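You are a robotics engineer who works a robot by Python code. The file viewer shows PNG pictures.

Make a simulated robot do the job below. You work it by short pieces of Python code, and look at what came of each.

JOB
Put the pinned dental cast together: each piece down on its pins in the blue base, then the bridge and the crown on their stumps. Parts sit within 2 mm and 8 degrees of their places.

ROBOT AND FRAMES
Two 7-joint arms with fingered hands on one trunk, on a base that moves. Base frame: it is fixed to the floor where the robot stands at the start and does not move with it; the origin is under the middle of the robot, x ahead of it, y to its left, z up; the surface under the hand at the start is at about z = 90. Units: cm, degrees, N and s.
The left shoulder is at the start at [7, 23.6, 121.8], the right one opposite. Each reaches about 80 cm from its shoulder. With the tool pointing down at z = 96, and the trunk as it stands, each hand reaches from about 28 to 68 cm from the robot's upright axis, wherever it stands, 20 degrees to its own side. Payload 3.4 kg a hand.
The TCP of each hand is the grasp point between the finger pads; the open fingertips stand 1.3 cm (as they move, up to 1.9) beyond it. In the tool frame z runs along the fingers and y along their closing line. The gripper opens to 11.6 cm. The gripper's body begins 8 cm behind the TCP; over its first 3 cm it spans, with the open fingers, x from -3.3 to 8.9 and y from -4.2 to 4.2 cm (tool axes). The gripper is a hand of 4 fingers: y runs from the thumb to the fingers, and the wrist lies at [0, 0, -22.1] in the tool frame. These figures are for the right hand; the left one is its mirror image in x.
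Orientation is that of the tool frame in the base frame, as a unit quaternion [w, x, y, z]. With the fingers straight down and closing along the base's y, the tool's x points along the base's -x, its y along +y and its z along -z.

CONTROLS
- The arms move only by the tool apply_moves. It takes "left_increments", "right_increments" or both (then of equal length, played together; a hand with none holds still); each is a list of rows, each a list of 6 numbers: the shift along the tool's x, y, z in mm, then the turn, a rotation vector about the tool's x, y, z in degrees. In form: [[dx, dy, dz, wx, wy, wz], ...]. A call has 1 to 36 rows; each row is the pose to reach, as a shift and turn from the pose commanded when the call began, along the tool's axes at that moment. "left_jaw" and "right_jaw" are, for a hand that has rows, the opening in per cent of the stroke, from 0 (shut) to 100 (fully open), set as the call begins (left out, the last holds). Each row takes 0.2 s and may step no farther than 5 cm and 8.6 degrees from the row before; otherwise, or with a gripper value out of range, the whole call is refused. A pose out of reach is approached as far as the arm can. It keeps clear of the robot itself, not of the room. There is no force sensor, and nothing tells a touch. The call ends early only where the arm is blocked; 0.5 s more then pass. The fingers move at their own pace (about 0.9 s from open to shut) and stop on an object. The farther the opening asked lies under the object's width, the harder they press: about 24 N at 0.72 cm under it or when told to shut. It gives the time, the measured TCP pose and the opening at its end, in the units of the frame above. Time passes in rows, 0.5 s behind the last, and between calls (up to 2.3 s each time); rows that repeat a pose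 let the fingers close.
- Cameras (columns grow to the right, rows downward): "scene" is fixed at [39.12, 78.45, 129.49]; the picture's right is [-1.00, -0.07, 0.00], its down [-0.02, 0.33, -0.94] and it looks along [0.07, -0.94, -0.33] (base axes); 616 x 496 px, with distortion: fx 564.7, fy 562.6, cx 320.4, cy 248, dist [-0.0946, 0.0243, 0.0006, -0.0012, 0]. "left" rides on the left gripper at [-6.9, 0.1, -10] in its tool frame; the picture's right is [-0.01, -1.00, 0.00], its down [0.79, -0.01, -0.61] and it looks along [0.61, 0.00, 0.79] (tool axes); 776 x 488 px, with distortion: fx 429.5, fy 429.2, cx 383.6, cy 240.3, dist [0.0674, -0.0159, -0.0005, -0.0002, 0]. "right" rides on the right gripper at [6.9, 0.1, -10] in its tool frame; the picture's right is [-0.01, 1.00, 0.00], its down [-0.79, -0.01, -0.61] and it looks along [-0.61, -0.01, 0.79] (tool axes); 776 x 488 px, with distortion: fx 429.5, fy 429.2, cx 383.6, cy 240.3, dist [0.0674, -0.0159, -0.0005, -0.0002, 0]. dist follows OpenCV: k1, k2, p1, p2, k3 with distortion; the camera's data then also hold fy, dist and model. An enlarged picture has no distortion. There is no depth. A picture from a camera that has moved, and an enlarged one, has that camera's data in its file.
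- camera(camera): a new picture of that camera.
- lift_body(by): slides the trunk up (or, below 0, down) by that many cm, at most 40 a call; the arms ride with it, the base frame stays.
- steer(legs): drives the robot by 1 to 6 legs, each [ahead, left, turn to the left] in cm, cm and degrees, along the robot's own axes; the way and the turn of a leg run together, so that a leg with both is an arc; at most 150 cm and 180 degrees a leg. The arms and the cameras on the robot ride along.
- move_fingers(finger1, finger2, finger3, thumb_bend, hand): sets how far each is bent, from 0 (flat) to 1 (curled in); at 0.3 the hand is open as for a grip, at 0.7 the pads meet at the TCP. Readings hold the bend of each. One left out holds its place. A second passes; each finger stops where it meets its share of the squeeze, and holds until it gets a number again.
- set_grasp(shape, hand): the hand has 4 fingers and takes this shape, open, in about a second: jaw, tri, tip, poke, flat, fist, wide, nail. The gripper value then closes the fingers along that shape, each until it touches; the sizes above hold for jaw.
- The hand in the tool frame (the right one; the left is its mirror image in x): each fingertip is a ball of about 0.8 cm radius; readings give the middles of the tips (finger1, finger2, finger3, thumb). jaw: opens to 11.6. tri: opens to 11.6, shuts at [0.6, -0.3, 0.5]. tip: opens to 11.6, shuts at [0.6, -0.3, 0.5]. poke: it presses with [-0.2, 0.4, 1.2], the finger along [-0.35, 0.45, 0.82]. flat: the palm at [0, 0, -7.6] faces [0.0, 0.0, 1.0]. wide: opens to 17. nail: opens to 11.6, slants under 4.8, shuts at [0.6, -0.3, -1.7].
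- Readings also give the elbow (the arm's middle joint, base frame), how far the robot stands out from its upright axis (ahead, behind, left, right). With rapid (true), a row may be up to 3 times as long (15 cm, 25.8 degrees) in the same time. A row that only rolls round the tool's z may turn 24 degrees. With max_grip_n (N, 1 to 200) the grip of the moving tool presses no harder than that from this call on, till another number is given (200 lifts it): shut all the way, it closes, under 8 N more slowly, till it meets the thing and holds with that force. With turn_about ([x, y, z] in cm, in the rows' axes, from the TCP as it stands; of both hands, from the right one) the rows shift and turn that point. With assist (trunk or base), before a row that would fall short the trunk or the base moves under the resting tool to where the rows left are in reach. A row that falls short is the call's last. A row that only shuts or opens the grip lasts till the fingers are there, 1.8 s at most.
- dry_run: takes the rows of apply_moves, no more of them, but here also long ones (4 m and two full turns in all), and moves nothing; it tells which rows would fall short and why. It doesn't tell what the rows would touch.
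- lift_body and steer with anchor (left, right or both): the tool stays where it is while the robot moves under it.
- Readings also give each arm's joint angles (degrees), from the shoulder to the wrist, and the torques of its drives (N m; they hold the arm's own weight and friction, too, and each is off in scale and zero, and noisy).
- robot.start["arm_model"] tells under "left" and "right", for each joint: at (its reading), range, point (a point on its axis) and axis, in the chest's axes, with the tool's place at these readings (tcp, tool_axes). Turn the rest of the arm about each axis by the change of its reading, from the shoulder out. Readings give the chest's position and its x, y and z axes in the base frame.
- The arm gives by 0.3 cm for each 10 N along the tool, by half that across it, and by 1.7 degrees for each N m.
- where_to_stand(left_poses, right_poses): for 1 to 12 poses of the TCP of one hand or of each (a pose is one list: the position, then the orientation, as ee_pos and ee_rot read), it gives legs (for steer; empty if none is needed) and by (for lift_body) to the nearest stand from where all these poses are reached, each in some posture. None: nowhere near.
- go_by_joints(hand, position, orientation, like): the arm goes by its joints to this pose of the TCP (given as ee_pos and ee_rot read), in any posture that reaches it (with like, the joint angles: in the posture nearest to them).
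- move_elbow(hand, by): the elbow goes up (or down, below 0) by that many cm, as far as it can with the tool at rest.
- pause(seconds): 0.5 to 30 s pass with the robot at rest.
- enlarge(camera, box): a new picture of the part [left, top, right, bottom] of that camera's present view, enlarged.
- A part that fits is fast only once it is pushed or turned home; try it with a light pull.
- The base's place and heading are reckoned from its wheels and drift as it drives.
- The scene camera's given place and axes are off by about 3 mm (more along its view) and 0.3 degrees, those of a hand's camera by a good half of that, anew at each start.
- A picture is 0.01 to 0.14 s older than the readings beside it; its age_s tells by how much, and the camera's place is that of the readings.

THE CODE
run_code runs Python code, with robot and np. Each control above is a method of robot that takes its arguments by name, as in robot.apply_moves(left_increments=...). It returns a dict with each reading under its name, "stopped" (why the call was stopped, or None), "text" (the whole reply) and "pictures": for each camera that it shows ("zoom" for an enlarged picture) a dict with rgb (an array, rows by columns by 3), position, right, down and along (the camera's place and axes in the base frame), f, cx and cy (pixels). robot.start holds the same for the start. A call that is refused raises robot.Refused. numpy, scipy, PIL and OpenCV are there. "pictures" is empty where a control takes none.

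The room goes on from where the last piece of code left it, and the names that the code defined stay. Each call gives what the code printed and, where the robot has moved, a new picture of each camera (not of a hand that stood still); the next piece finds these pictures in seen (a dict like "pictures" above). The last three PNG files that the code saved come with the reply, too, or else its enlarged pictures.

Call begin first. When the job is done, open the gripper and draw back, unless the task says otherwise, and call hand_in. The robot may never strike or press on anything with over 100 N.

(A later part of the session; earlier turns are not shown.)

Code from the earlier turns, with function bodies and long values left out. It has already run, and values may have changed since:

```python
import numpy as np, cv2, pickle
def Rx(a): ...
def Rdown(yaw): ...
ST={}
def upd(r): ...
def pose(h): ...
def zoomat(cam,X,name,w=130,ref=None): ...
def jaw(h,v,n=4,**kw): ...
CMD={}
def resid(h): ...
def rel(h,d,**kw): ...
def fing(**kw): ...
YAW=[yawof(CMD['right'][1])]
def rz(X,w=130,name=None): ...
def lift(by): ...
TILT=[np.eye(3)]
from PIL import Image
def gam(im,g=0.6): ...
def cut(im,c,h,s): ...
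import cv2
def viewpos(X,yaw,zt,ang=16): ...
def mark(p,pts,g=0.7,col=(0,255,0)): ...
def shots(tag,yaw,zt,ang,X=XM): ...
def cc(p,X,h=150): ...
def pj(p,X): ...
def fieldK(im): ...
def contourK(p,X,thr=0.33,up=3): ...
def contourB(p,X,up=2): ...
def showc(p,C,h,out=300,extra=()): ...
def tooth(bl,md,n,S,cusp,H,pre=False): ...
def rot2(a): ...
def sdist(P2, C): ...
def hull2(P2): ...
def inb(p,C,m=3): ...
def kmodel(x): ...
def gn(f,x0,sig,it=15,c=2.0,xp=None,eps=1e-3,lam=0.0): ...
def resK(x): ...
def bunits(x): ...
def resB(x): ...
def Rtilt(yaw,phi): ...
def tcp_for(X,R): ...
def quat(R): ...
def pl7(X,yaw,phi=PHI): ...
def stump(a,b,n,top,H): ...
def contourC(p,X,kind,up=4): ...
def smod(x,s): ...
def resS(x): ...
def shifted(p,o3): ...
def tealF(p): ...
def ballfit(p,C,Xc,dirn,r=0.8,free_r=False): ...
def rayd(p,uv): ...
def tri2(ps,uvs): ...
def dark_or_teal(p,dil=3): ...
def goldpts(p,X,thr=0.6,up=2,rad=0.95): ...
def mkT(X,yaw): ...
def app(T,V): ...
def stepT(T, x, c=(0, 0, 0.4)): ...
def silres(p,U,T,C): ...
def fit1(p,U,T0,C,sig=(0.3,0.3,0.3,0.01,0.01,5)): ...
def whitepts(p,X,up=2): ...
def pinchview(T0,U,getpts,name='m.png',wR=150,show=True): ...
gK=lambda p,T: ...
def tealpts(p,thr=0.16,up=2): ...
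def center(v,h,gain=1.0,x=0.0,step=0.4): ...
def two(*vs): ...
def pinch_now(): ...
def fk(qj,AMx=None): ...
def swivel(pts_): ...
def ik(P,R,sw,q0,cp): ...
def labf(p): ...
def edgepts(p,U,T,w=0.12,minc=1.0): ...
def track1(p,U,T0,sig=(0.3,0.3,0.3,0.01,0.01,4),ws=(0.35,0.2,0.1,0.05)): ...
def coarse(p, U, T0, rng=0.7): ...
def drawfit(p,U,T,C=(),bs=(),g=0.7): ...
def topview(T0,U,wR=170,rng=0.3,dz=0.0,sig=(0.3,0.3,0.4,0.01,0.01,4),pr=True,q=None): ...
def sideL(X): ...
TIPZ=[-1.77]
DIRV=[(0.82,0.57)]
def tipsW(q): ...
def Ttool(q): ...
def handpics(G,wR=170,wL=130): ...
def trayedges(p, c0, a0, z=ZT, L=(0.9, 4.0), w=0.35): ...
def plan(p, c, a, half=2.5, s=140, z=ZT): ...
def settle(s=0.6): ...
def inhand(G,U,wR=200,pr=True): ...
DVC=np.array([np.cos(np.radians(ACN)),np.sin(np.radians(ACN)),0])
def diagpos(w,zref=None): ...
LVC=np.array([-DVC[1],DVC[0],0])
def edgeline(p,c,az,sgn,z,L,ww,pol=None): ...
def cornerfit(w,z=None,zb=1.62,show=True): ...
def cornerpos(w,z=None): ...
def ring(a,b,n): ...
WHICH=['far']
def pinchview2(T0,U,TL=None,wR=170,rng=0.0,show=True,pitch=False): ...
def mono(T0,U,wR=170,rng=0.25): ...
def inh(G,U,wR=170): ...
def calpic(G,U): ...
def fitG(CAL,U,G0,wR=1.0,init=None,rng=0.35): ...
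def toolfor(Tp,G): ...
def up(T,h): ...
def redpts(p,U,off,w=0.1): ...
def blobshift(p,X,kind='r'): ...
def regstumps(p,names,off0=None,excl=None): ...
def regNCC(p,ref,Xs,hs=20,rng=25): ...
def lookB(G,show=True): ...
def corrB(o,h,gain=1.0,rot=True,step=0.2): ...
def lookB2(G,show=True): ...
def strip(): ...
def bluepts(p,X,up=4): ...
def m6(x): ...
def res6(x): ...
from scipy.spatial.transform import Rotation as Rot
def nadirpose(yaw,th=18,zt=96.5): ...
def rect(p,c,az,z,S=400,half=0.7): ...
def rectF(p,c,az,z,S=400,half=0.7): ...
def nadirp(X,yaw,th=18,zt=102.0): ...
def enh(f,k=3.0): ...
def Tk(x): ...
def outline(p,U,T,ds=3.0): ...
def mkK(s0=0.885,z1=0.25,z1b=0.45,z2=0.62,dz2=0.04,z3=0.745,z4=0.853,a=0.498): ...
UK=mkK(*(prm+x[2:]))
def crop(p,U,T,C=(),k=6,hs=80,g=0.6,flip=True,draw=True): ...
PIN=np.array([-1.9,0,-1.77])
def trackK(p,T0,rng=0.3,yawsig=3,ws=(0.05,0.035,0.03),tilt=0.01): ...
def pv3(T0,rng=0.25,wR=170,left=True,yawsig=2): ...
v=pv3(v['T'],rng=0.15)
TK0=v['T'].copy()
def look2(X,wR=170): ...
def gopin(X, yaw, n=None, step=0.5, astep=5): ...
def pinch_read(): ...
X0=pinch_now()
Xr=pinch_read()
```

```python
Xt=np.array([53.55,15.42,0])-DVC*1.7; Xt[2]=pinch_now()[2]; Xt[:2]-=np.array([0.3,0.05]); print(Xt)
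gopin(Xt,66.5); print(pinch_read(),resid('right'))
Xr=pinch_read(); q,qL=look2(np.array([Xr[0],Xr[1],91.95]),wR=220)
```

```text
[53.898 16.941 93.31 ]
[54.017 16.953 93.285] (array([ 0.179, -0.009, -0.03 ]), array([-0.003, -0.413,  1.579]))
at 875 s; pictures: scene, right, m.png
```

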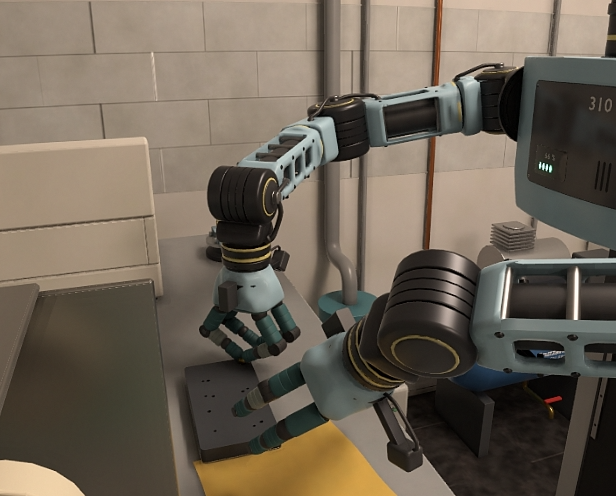

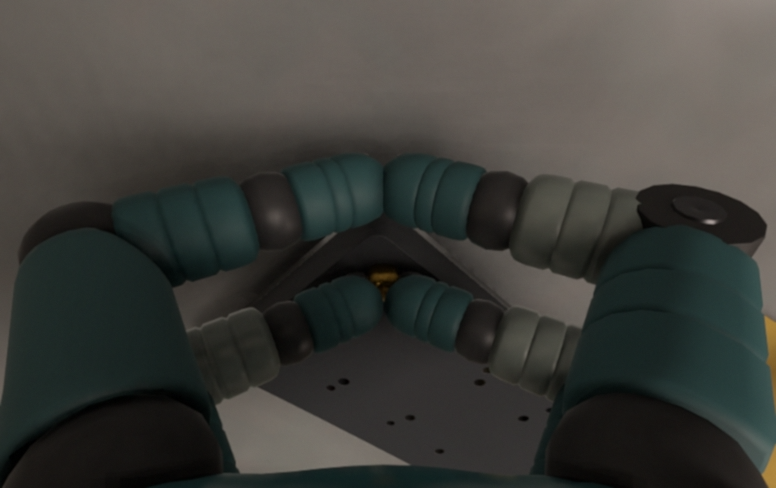

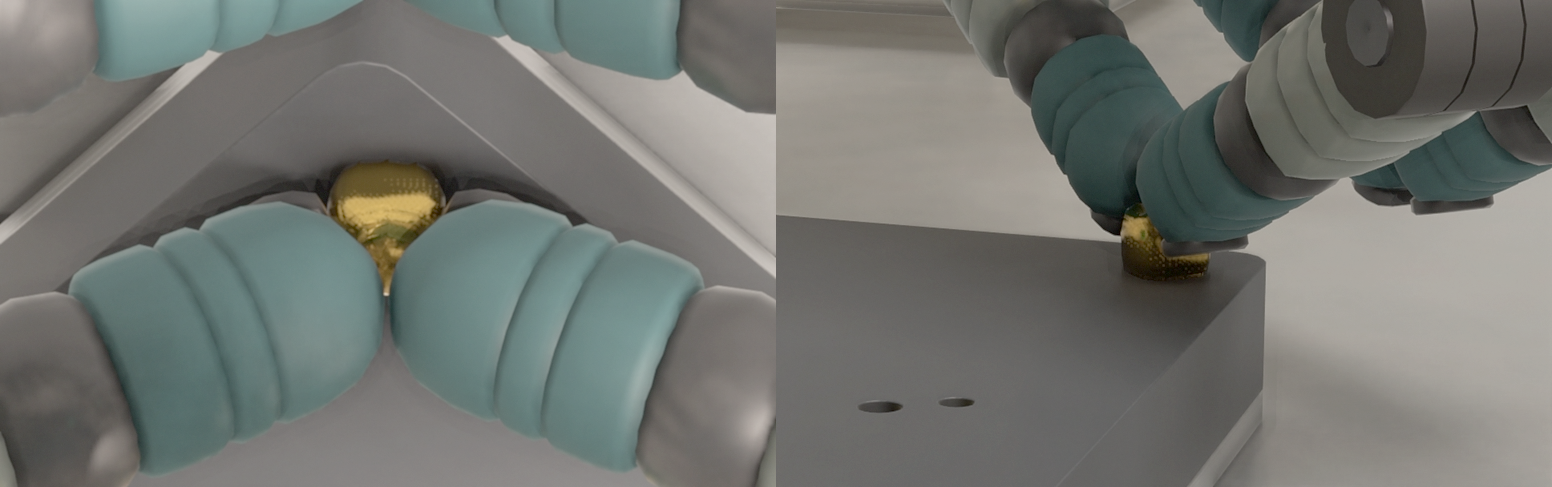

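```python
def onz(p,uv,z): d=rayd(p,np.array(uv,float)); return p['position']+d*(z-p['position'][2])/d[2]
def diagview(q,X,z=91.92,S=200,half=2.0):
    g=np.arange(-half,half,1/S); Xg=np.array([X[0],X[1],z])-g[None,:,None]*LVC-g[:,None,None]*DVC
    uv=pj(q,Xg.reshape(-1,3)).reshape(len(g),len(g),2).astype(np.float32)
    im=cv2.remap(gam(q['rgb'],0.55),uv[...,0],uv[...,1],cv2.INTER_CUBIC)
    return im
Xr=pinch_read(); im=diagview(q,Xr)
for k in range(0,800,100): im[k,::5]=(0,255,255); im[::5,k]=(0,255,255)
Image.fromarray(im).save('a.png')
a=onz(q,(363,62),91.92); b=onz(q,(386,163),91.92); print(a,b,(a-b)@DVC,(a-b)@LVC)
```

```text
[53.711 15.535 91.92 ] [53.947 16.586 91.92 ] 1.0615812478571445 0.18281041525629077
at 875 s; pictures: a.png
```

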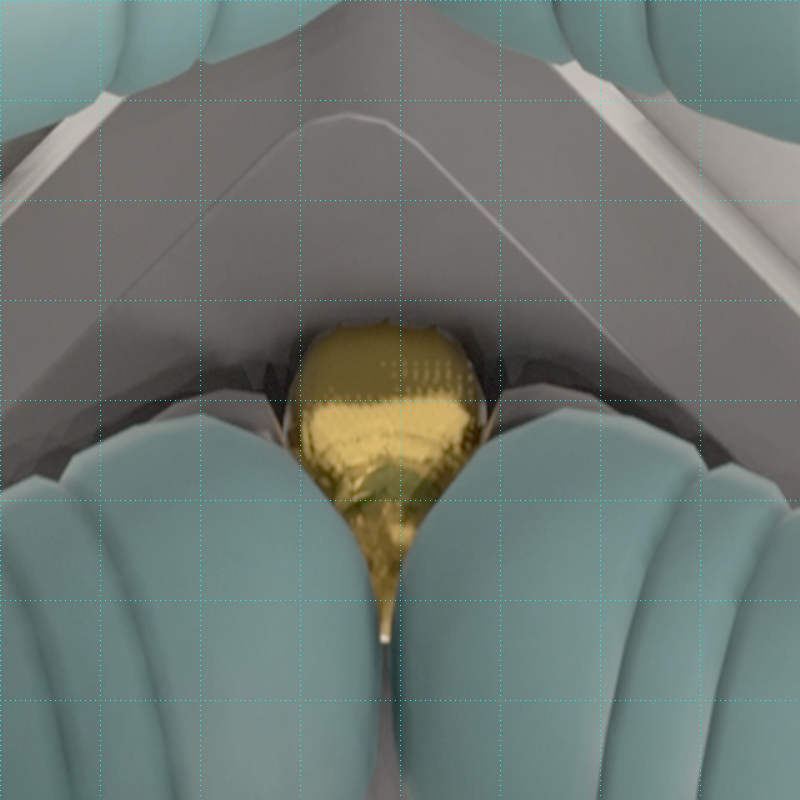

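```python
lift(0.12)
gopin(pinch_now()+DVC*0.9+LVC*0.17,66.5,step=0.2); print(pinch_read(),resid('right'))
def cview():
    Xr=pinch_read(); q,qL=look2(np.array([Xr[0],Xr[1],91.95]),wR=200); im=diagview(q,Xr,S=300,half=1.4)
    for k in range(0,840,60): im[k,::6]=(0,255,255); im[::6,k]=(0,255,255)
    Image.fromarray(im).save('a.png'); return q,qL
q,qL=cview()
```

```text
[53.802 15.954 93.405] (array([ 0.155, -0.112, -0.03 ]), array([-0.003, -0.413,  1.738]))
at 877 s; pictures: scene, right, m.png, a.png
```

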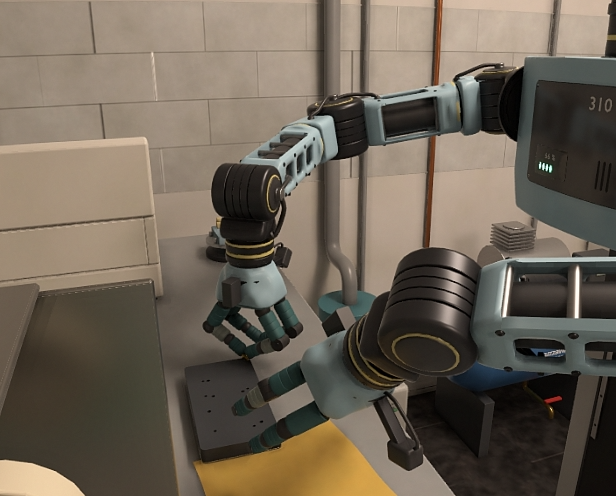

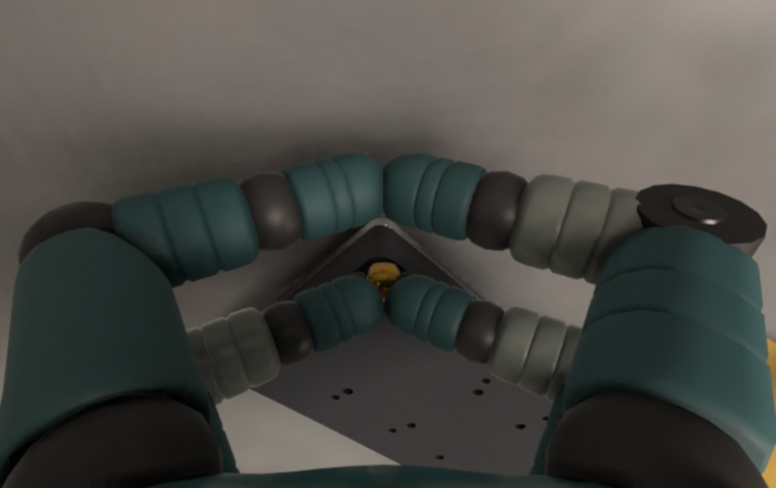

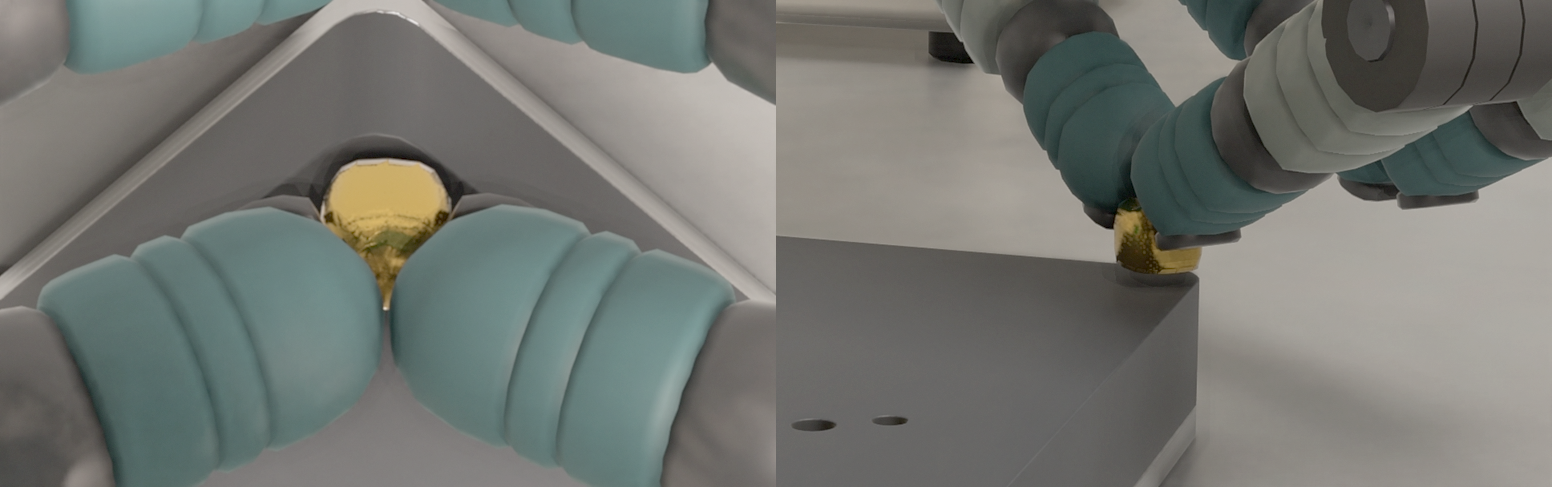

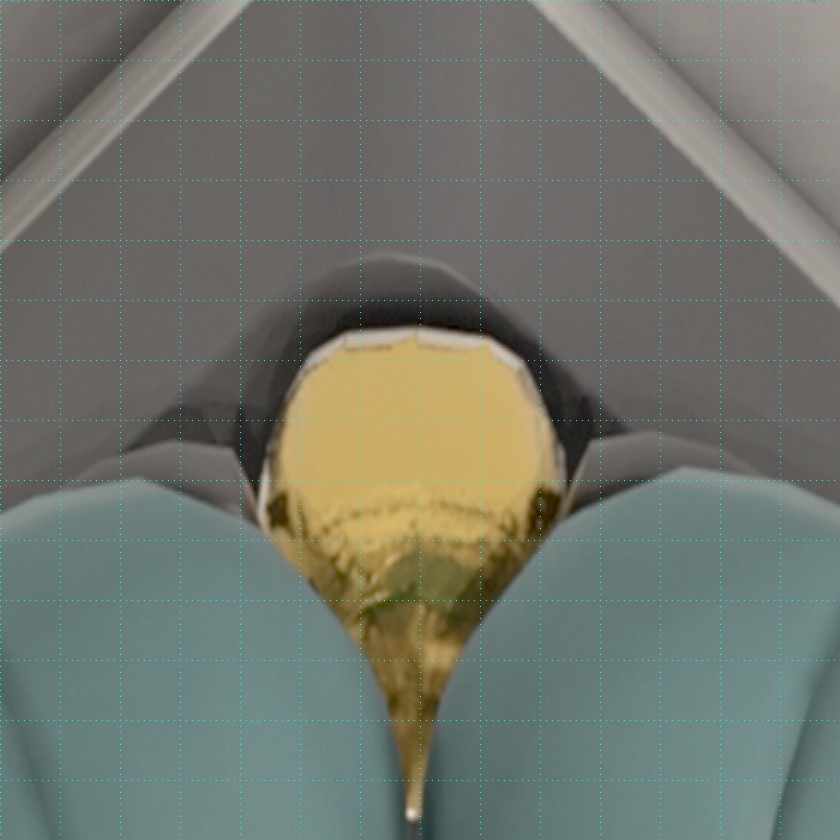

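```python
gopin(pinch_now()+DVC*0.16+LVC*0.07,66.5,n=3); print(pinch_read(),resid('right'))
lift(-0.12); settle(0.5); print(pinch_read())
q,qL=cview()
```

```text
[53.872 15.764 93.435] (array([ 0.222, -0.128,  0.   ]), array([-0.003, -0.413,  1.738]))
[53.862 15.814 93.205]
at 879 s; pictures: scene, m.png, a.png
```

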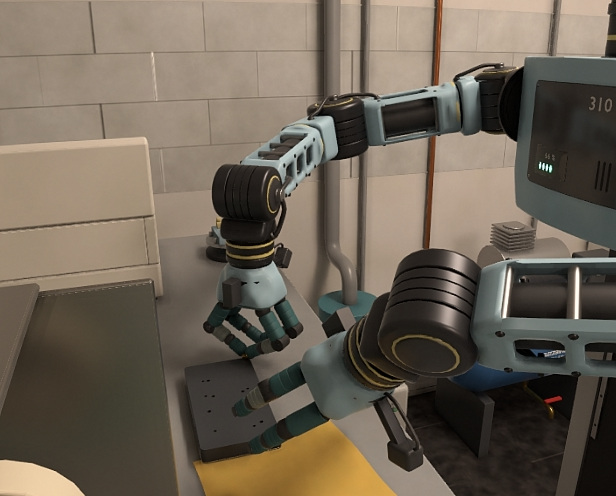

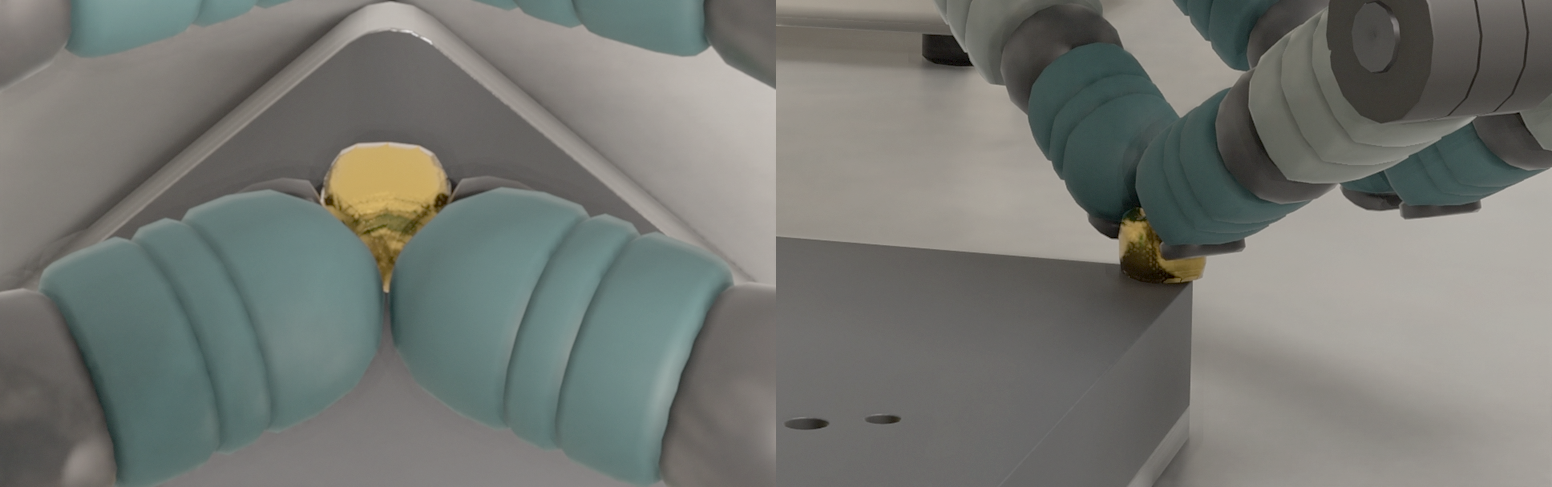

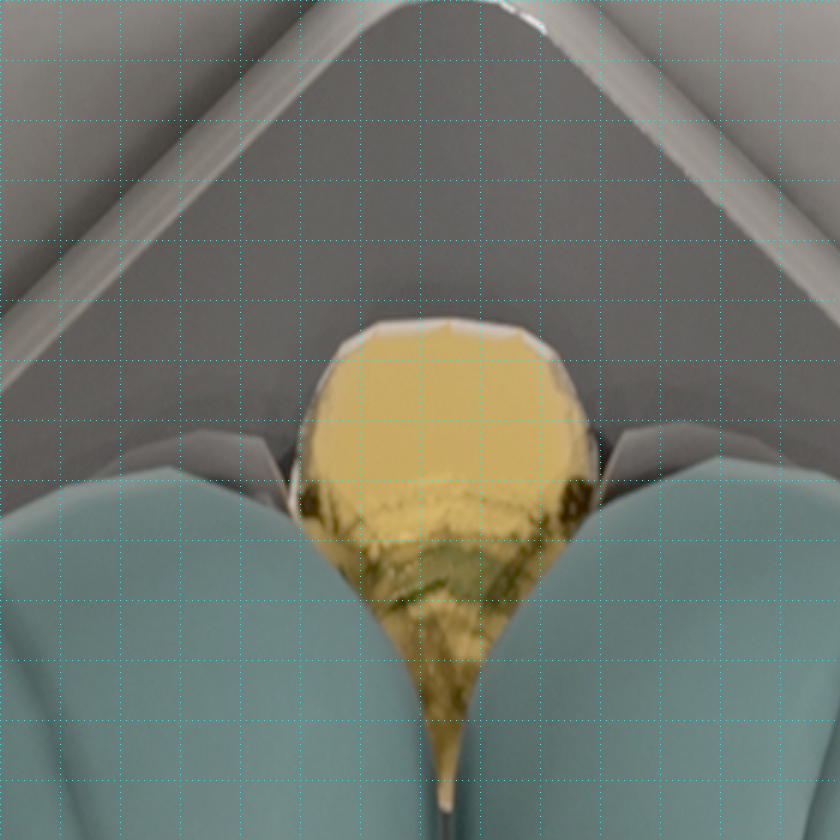

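```python
def cornerd(q,Xr,show=True):
    # corner from the tray's lower edges; crown from its bright front rim
    w=dict(T=mkT(np.array([Xr[0],Xr[1],91.92]),157.6),q=q,im=gam(q['rgb'],0.6)); return cornerpos(w)
Xr=pinch_read(); cornerd(q,Xr); print(Xr)
lift(0.15); print(pinch_read())
gopin(pinch_now()+DVC*0.08,66.5,n=3); print(pinch_read())
lift(-0.13); settle(0.5); print(pinch_read())
q,qL=cview(); _=cornerd(q,pinch_read())
```

```text
{'bl': (np.float64(-0.058), 15.9, 35), 'br': (np.float64(-0.006), 13.0, 35), 'tl': None, 'tr': None}
d 0.450 lat 0.110 yaw 0.0
[53.862 15.814 93.205]
[53.752 15.794 93.425]
[53.812 15.714 93.205]
[53.752 15.754 93.285]
{'bl': (np.float64(-0.046), 14.4, 25), 'br': (np.float64(0.142), 12.3, 25), 'tl': None, 'tr': None}
d 0.466 lat -0.065 yaw 0.0
at 882 s; pictures: scene, m.png, a.png
```

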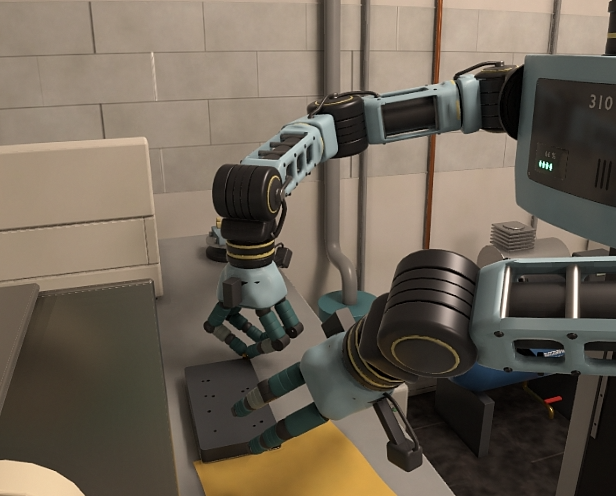

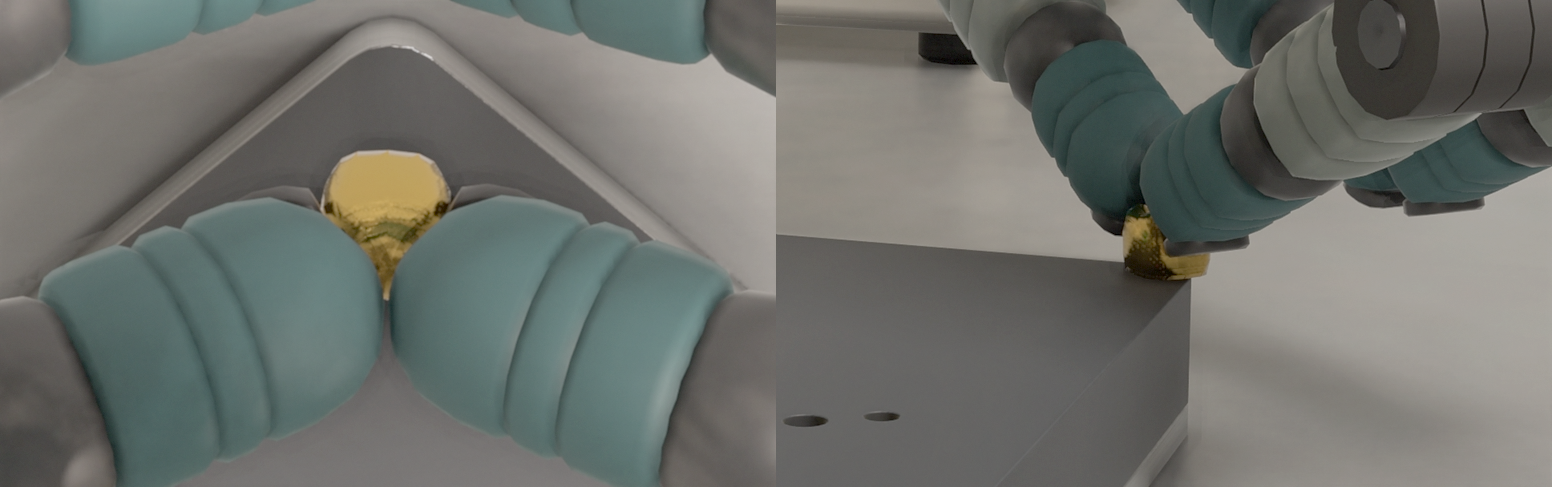

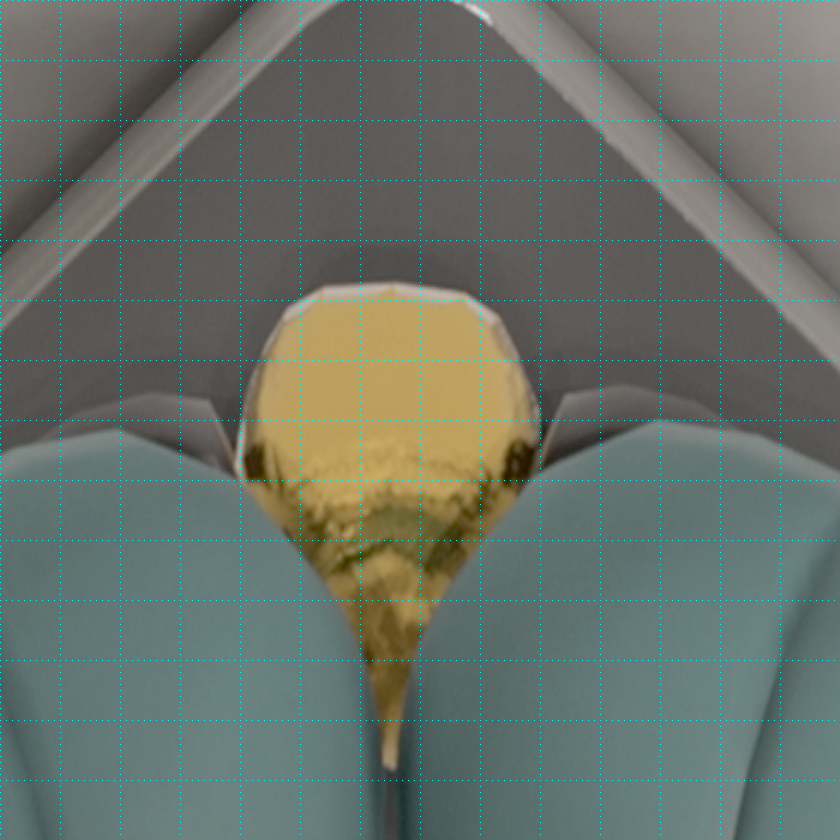

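```python
lift(-0.04); settle(0.5); print(pinch_read())
jaw('right',6,n=4)
Xr=pinch_read(); q,qL=look2(np.array([Xr[0],Xr[1],91.95]),wR=200)
```

```text
[53.742 15.754 93.285]
jaw 6 w 0.68 [[1.95, 1.16, -1.75], [-1.87, 1.12, -1.69], [-1.86, -1.11, -1.77], [1.91, -1.08, -1.72]] [0.73, 0.73, 0.73, 0.48] [52.94, 14.02, 91.59]
at 884 s; pictures: scene, right, m.png
```

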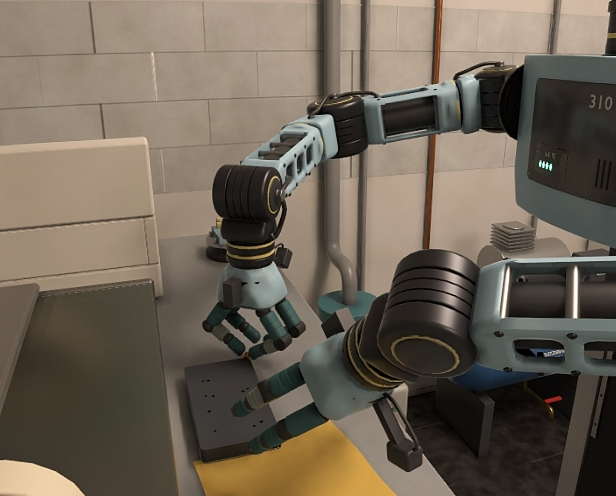

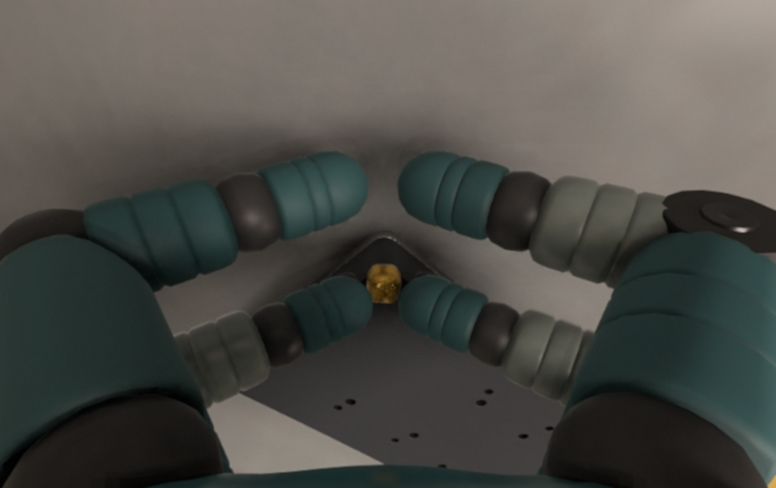

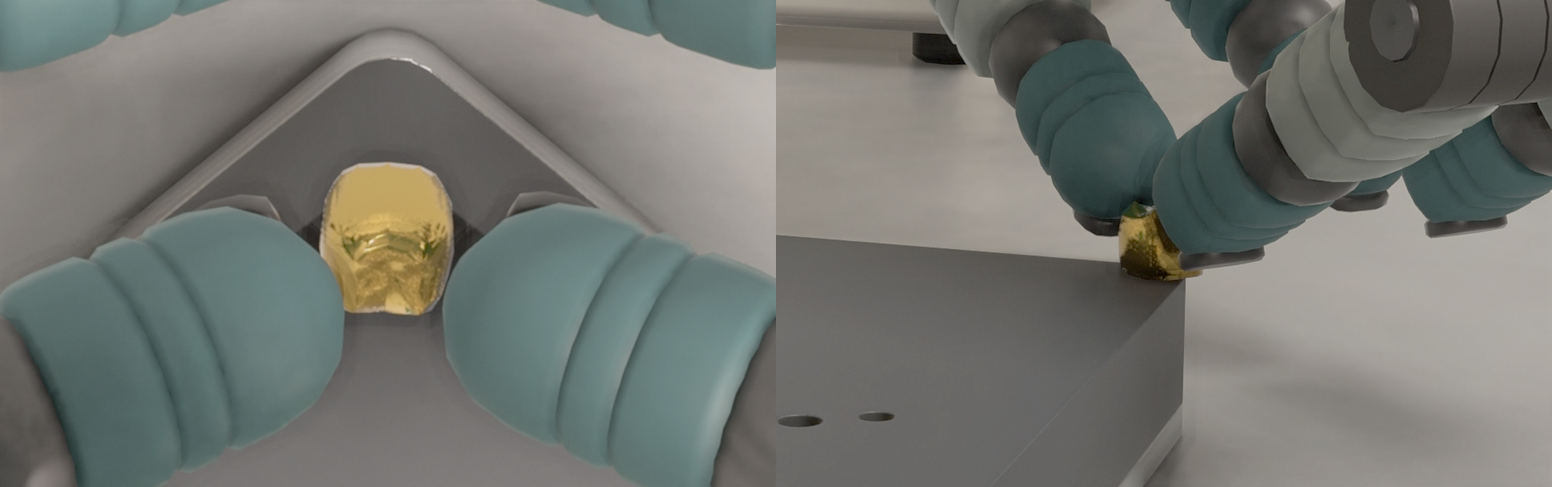

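```python
jaw('right',14,n=3)
rel('right',[0,0,1.5],step=0.4,quiet=True); rel('right',[0,0,4.0],step=1.0,quiet=True)
upd(robot.set_grasp(shape='jaw',hand='right'))
jaw('right',40,n=3,max_grip_n=12)
fing(finger1=0.15,thumb_bend=0.15,finger2=0.66,finger3=0.66)
PIN=np.array([-1.9,0,0.5]); TIPZ[0]=0.5; DIRV[0]=(0.62,0.78)
print(pinch_read(),pinch_now())
TK=mkT(np.array([53.78,15.85,91.92]),158.0)
v=pv3(TK,rng=0.3)
```

```text
jaw 14 w 1.6 [[1.9, 1.6, -1.86], [-1.85, 1.65, -1.71], [-1.92, -1.56, -1.71], [1.93, -1.65, -1.72]] [0.7, 0.7, 0.7, 0.48] [52.94, 14.02, 91.59]
jaw 40 w 4.66 [[1.9, 3.11, 0.42], [-1.88, 3.11, 0.37], [-1.88, -3.06, 0.5], [1.9, -3.16, 0.48]] [0.54, 0.54, 0.54, 0.54] [53.09, 13.94, 97.1]
tips [[1.93, 5.55, 0.28], [-1.88, 1.62, 0.47], [-1.95, -1.56, 0.49], [1.91, -6.52, 0.22]] bend [0.38, 0.64, 0.64, 0.34] w 10.49
[53.798 15.705 96.605] [53.685 15.796 96.52 ]
Traceback (most recent call last):
  File "code229", line 9, in <module>
    v=pv3(TK,rng=0.3)
  File "code217", line 15, in pv3
    Ct=tealpts(p); T,C,e=trackK(p,T0,rng,yawsig=yawsig if p is q else 0.3); Ts.append(T)
  File "code127", line 4, in tealpts
    C=np.vstack([c[:,0,:] for c in cs if len(c)>80]); return inb(p,(C+0.5)/up-0.5)
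ValueError: need at least one array to concatenate
at 892 s; pictures: scene, right, 1948_zoom.png, 1950_zoom.png
```

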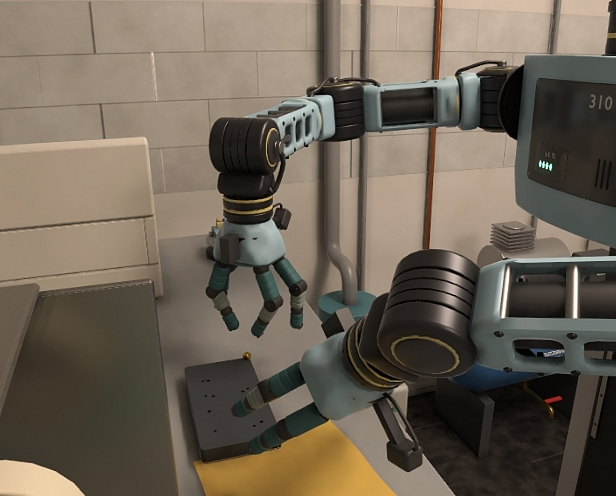

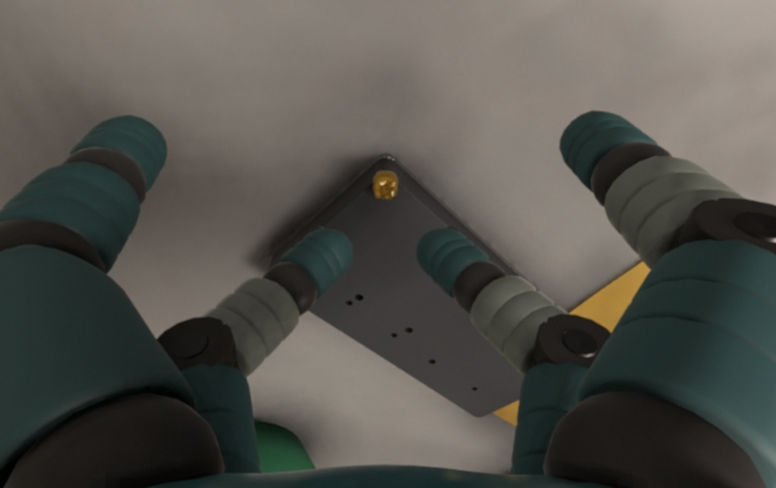

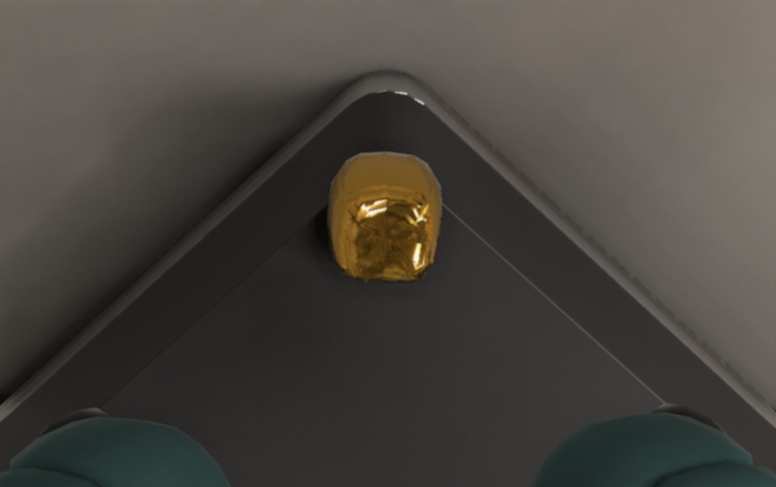

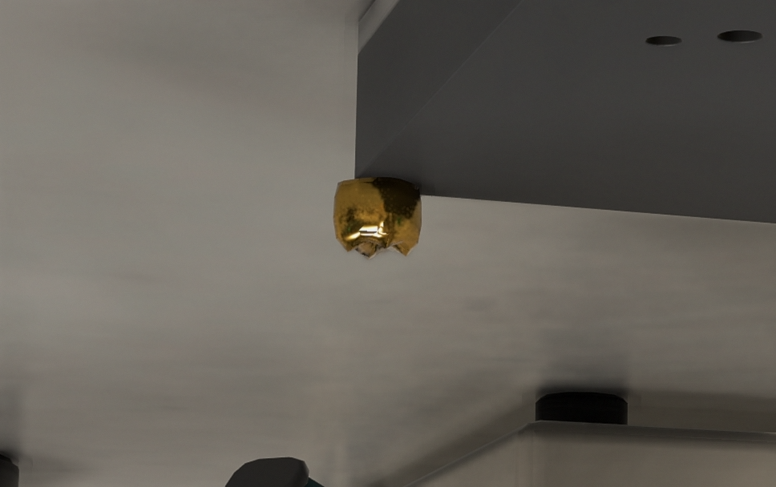

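```python
fing(finger1=0.15,thumb_bend=0.15,finger2=0.65,finger3=0.65)
fing(finger1=0.15,thumb_bend=0.15)
rel('right',[0,0,-2.75],step=0.5,quiet=True); settle(0.5); print(pinch_read())
WHICH[0]='near'
v=pv3(TK,rng=0.3)
w=dict(T=v['Ts'][0].copy(),q=v['q'],im=v['ims'][0]); d_=rayd(v['q'],pj(v['q'],w['T'][:3,3])); print(w['T'][:3,3]); _=cornerpos(w)
```

```text
tips [[1.82, 6.74, 0.3], [-1.89, 1.58, 0.49], [-1.95, -1.56, 0.49], [1.93, -7.94, -0.17]] bend [0.29, 0.65, 0.65, 0.13] w 13.14
tips [[1.87, 7.84, -0.15], [-1.89, 1.58, 0.49], [-1.95, -1.56, 0.49], [1.93, -7.94, -0.17]] bend [0.16, 0.65, 0.65, 0.13] w 14.27
[53.648 15.755 93.735]
part [53.81 15.67 91.98] yaw 153.6 balls [[0.139, 1.575, 1.901], [0.116, -1.46, 1.901]] t 896.7
[53.88  15.765 91.889]
{'bl': (np.float64(-0.11), 13.7, 29), 'br': (np.float64(0.13), 10.4, 35), 'tl': (np.float64(-0.072), 2.3, 10), 'tr': (np.float64(0.168), 2.1, 15)}
d 0.471 lat 0.013 yaw -4.0
at 897 s; pictures: scene, right, m.png
```

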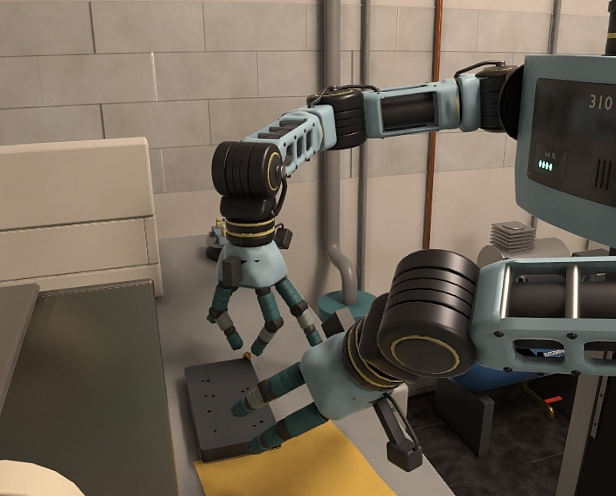

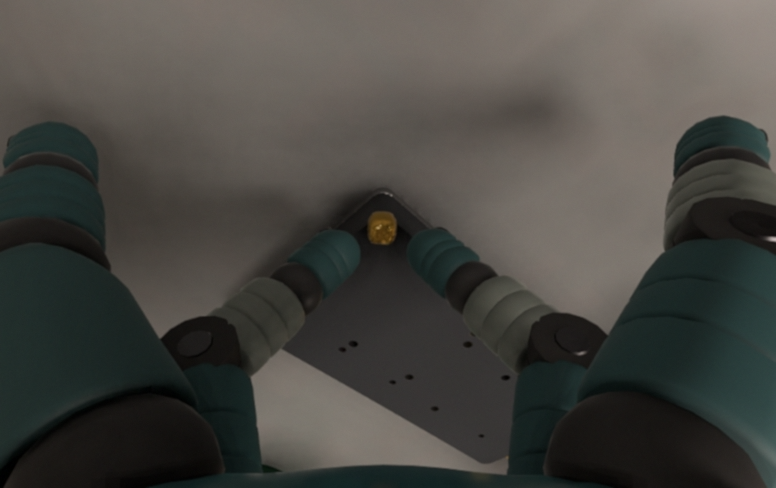

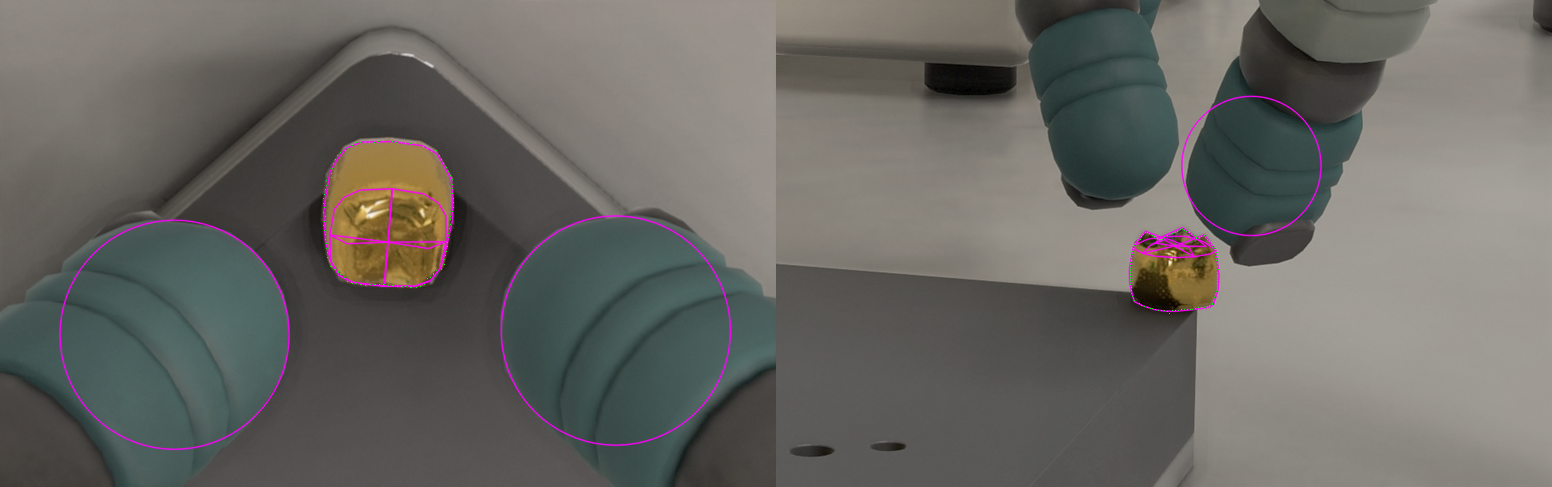

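```python
WHICH[0]='far'
v=pv3(mkT(np.array([53.85,15.75,91.92]),155.0),rng=0.2,yawsig=3)
def mono3(T0,rng=0.2,wR=150,yawsig=2,q=None,pr=True,tilt=0.01):
    q=q or rz(app(T0,[0,0,0.6]),wR); P,R,tw,dw=tipsW(q); Ct=tealpts(q); bs=[ballfit(q,Ct,tw[i],dw[i]) for i in(0,1)]
    T,C,e=trackK(q,T0,rng,yawsig=yawsig,tilt=tilt)
    Bs=[]
    for i in(0,1):
        d=rayd(q,bs[i][0]); ex_=R[:,0]; Bs.append(q['position']+d*((tw[i]-q['position'])@ex_)/(d@ex_))
    return dict(T=T,q=q,Bs=Bs,bs=bs,C=C,im=drawfit(q,UK,T,C,bs),R=R)
```

```text
part [53.81 15.67 91.98] yaw 153.7 balls [[0.072, 1.588, 1.82], [0.049, -1.472, 1.82]] t 896.7
at 897 s; pictures: m.png
```

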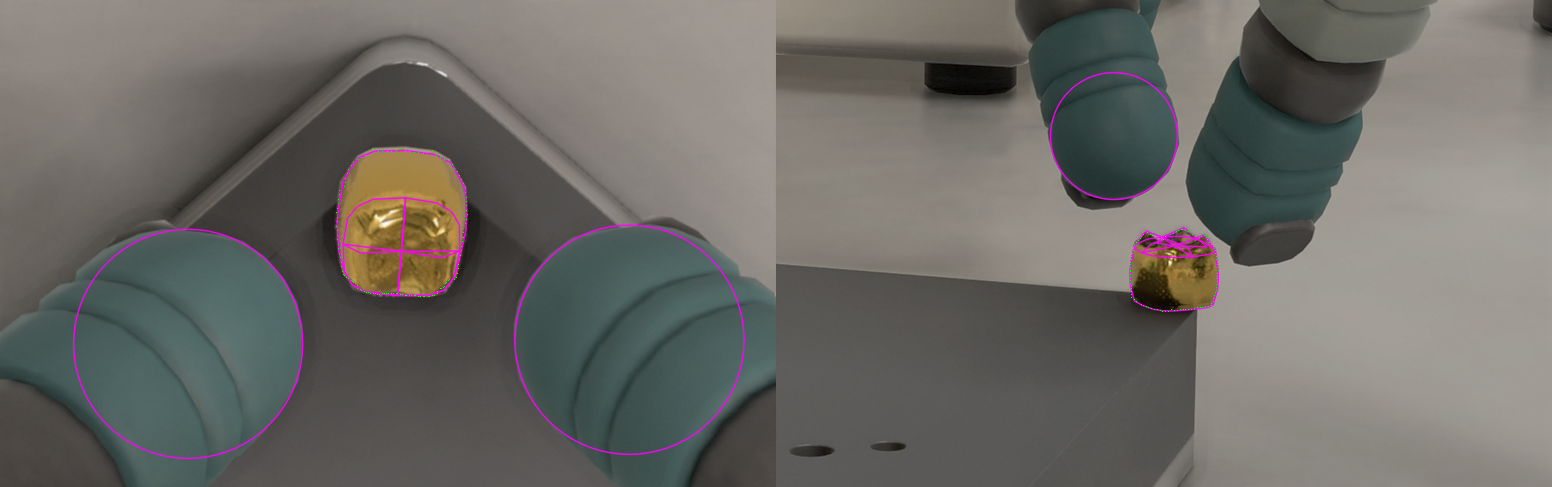

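```python
center(v,1.15,gain=0.7,x=0.02); settle(0.5); print(pinch_read())
v=pv3(v['Ts'][0],rng=0.15,yawsig=1.5)
```

```text
[53.803 15.643 93.095]
part [53.83 15.68 91.99] yaw 154.0 balls [[0.047, 1.374, 1.175], [0.019, -1.664, 1.175]] t 898.0
at 898 s; pictures: scene, right, m.png
```

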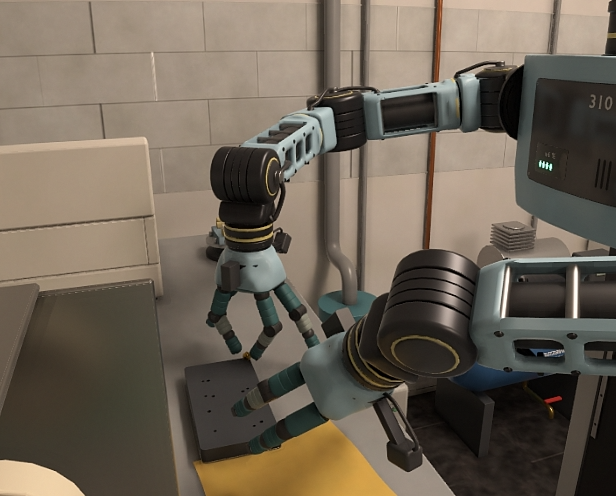

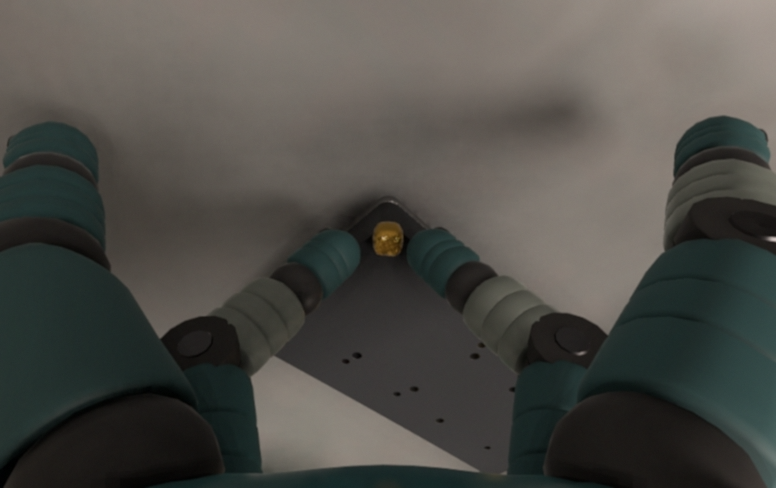

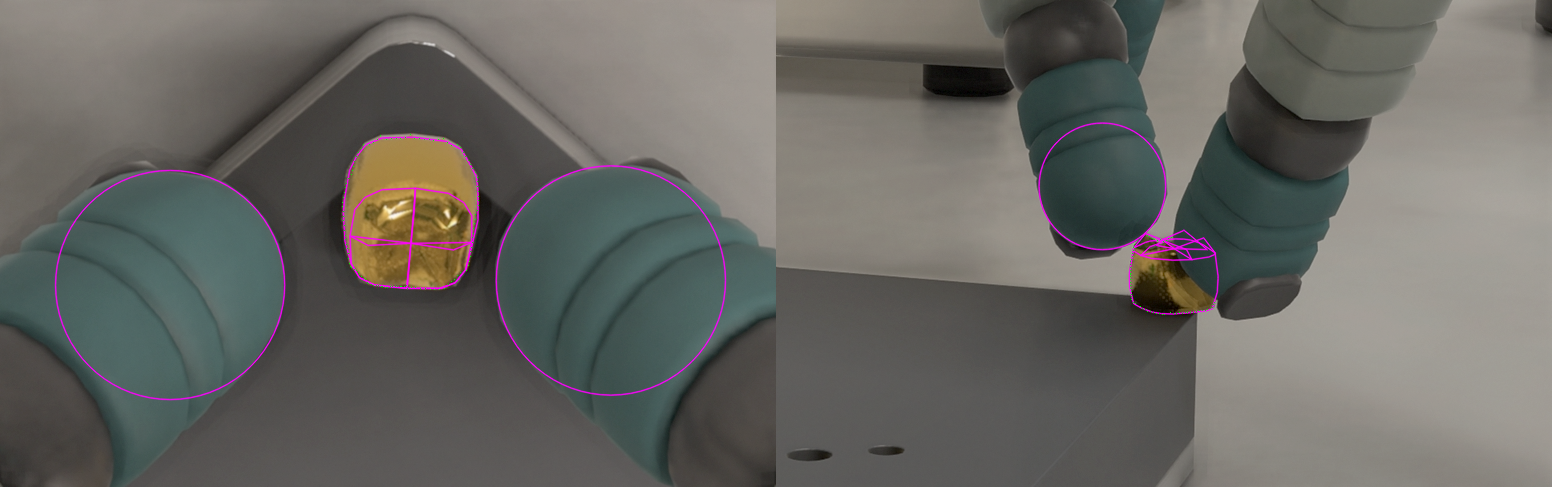

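```python
rel('right',v['F']@np.array([0,0.07,-0.1]),step=0.4,quiet=True); settle(0.5); print(pinch_read())
v=pv3(v['Ts'][0],rng=0.15,yawsig=1.5)
```

```text
[53.773 15.813 92.975]
part [53.71 15.71 91.93] yaw 152.9 balls [[0.013, 1.537, 1.113], [-0.014, -1.52, 1.113]] t 898.9
at 899 s; pictures: scene, m.png
```

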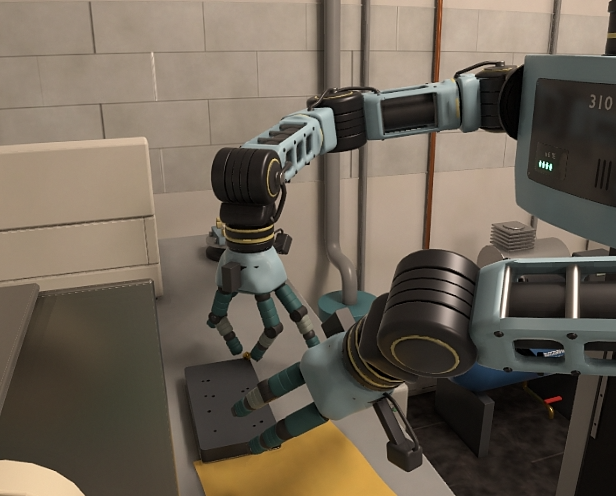

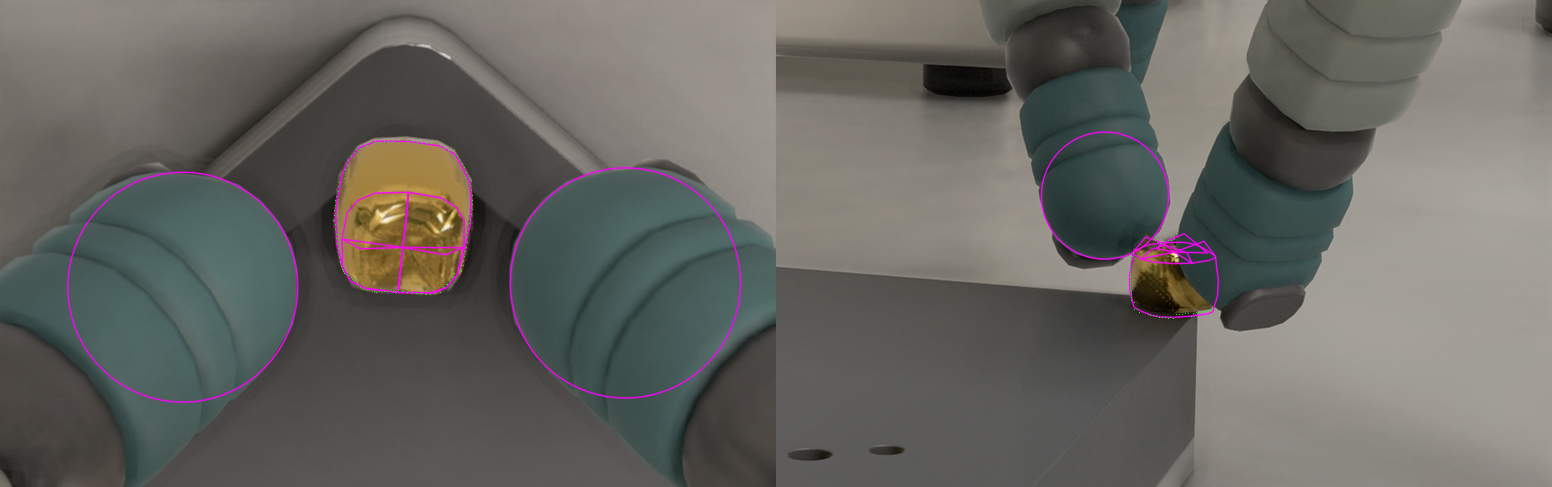

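```python
T_pre=v['Ts'][0].copy(); v_pre=v
lift(-0.50); settle(0.5); print(pinch_read())
def relmono(w,ref):
    # ball offsets from the crown, using the ray through the crown and a known height change
    q=w['q']; R=w['R']; ey=R[:,1].copy(); ey[2]=0; ey/=np.linalg.norm(ey); ex=np.cross(ey,[0,0,-1.0]); Fm=np.stack([ex,ey,[0,0,1.0]],1)
    Xc=app(w['T'],[0,0,0.4]); d=rayd(q,pj(q,Xc)); Bm=np.mean(w['Bs'],0)
    s=((Bm-q['position'])@ex-ref)/(d@ex); Xc=q['position']+d*s
    return [np.round(Fm.T@(b-Xc+[0,0,0.4]),3).tolist() for b in w['Bs']]
w=mono3(T_pre,rng=0.15); print(relmono(w,-0.01))
wp=mono3(T_pre,rng=0.15,q=v_pre['q']); print('before',relmono(wp,-0.01))
qL=zoomat('left',app(T_pre,[0,0,0.4]),None,w=130)
Image.fromarray(np.hstack([w['im'],gam(qL['rgb'],0.6)[::-1,::-1]])).save('m.png')
```

```text
[53.663 15.833 92.505]
[[-0.01, 1.571, 0.569], [-0.01, -1.503, 0.603]]
before [[-0.01, 1.546, 1.088], [-0.01, -1.528, 1.122]]
at 900 s; pictures: scene, right, left, m.png
```

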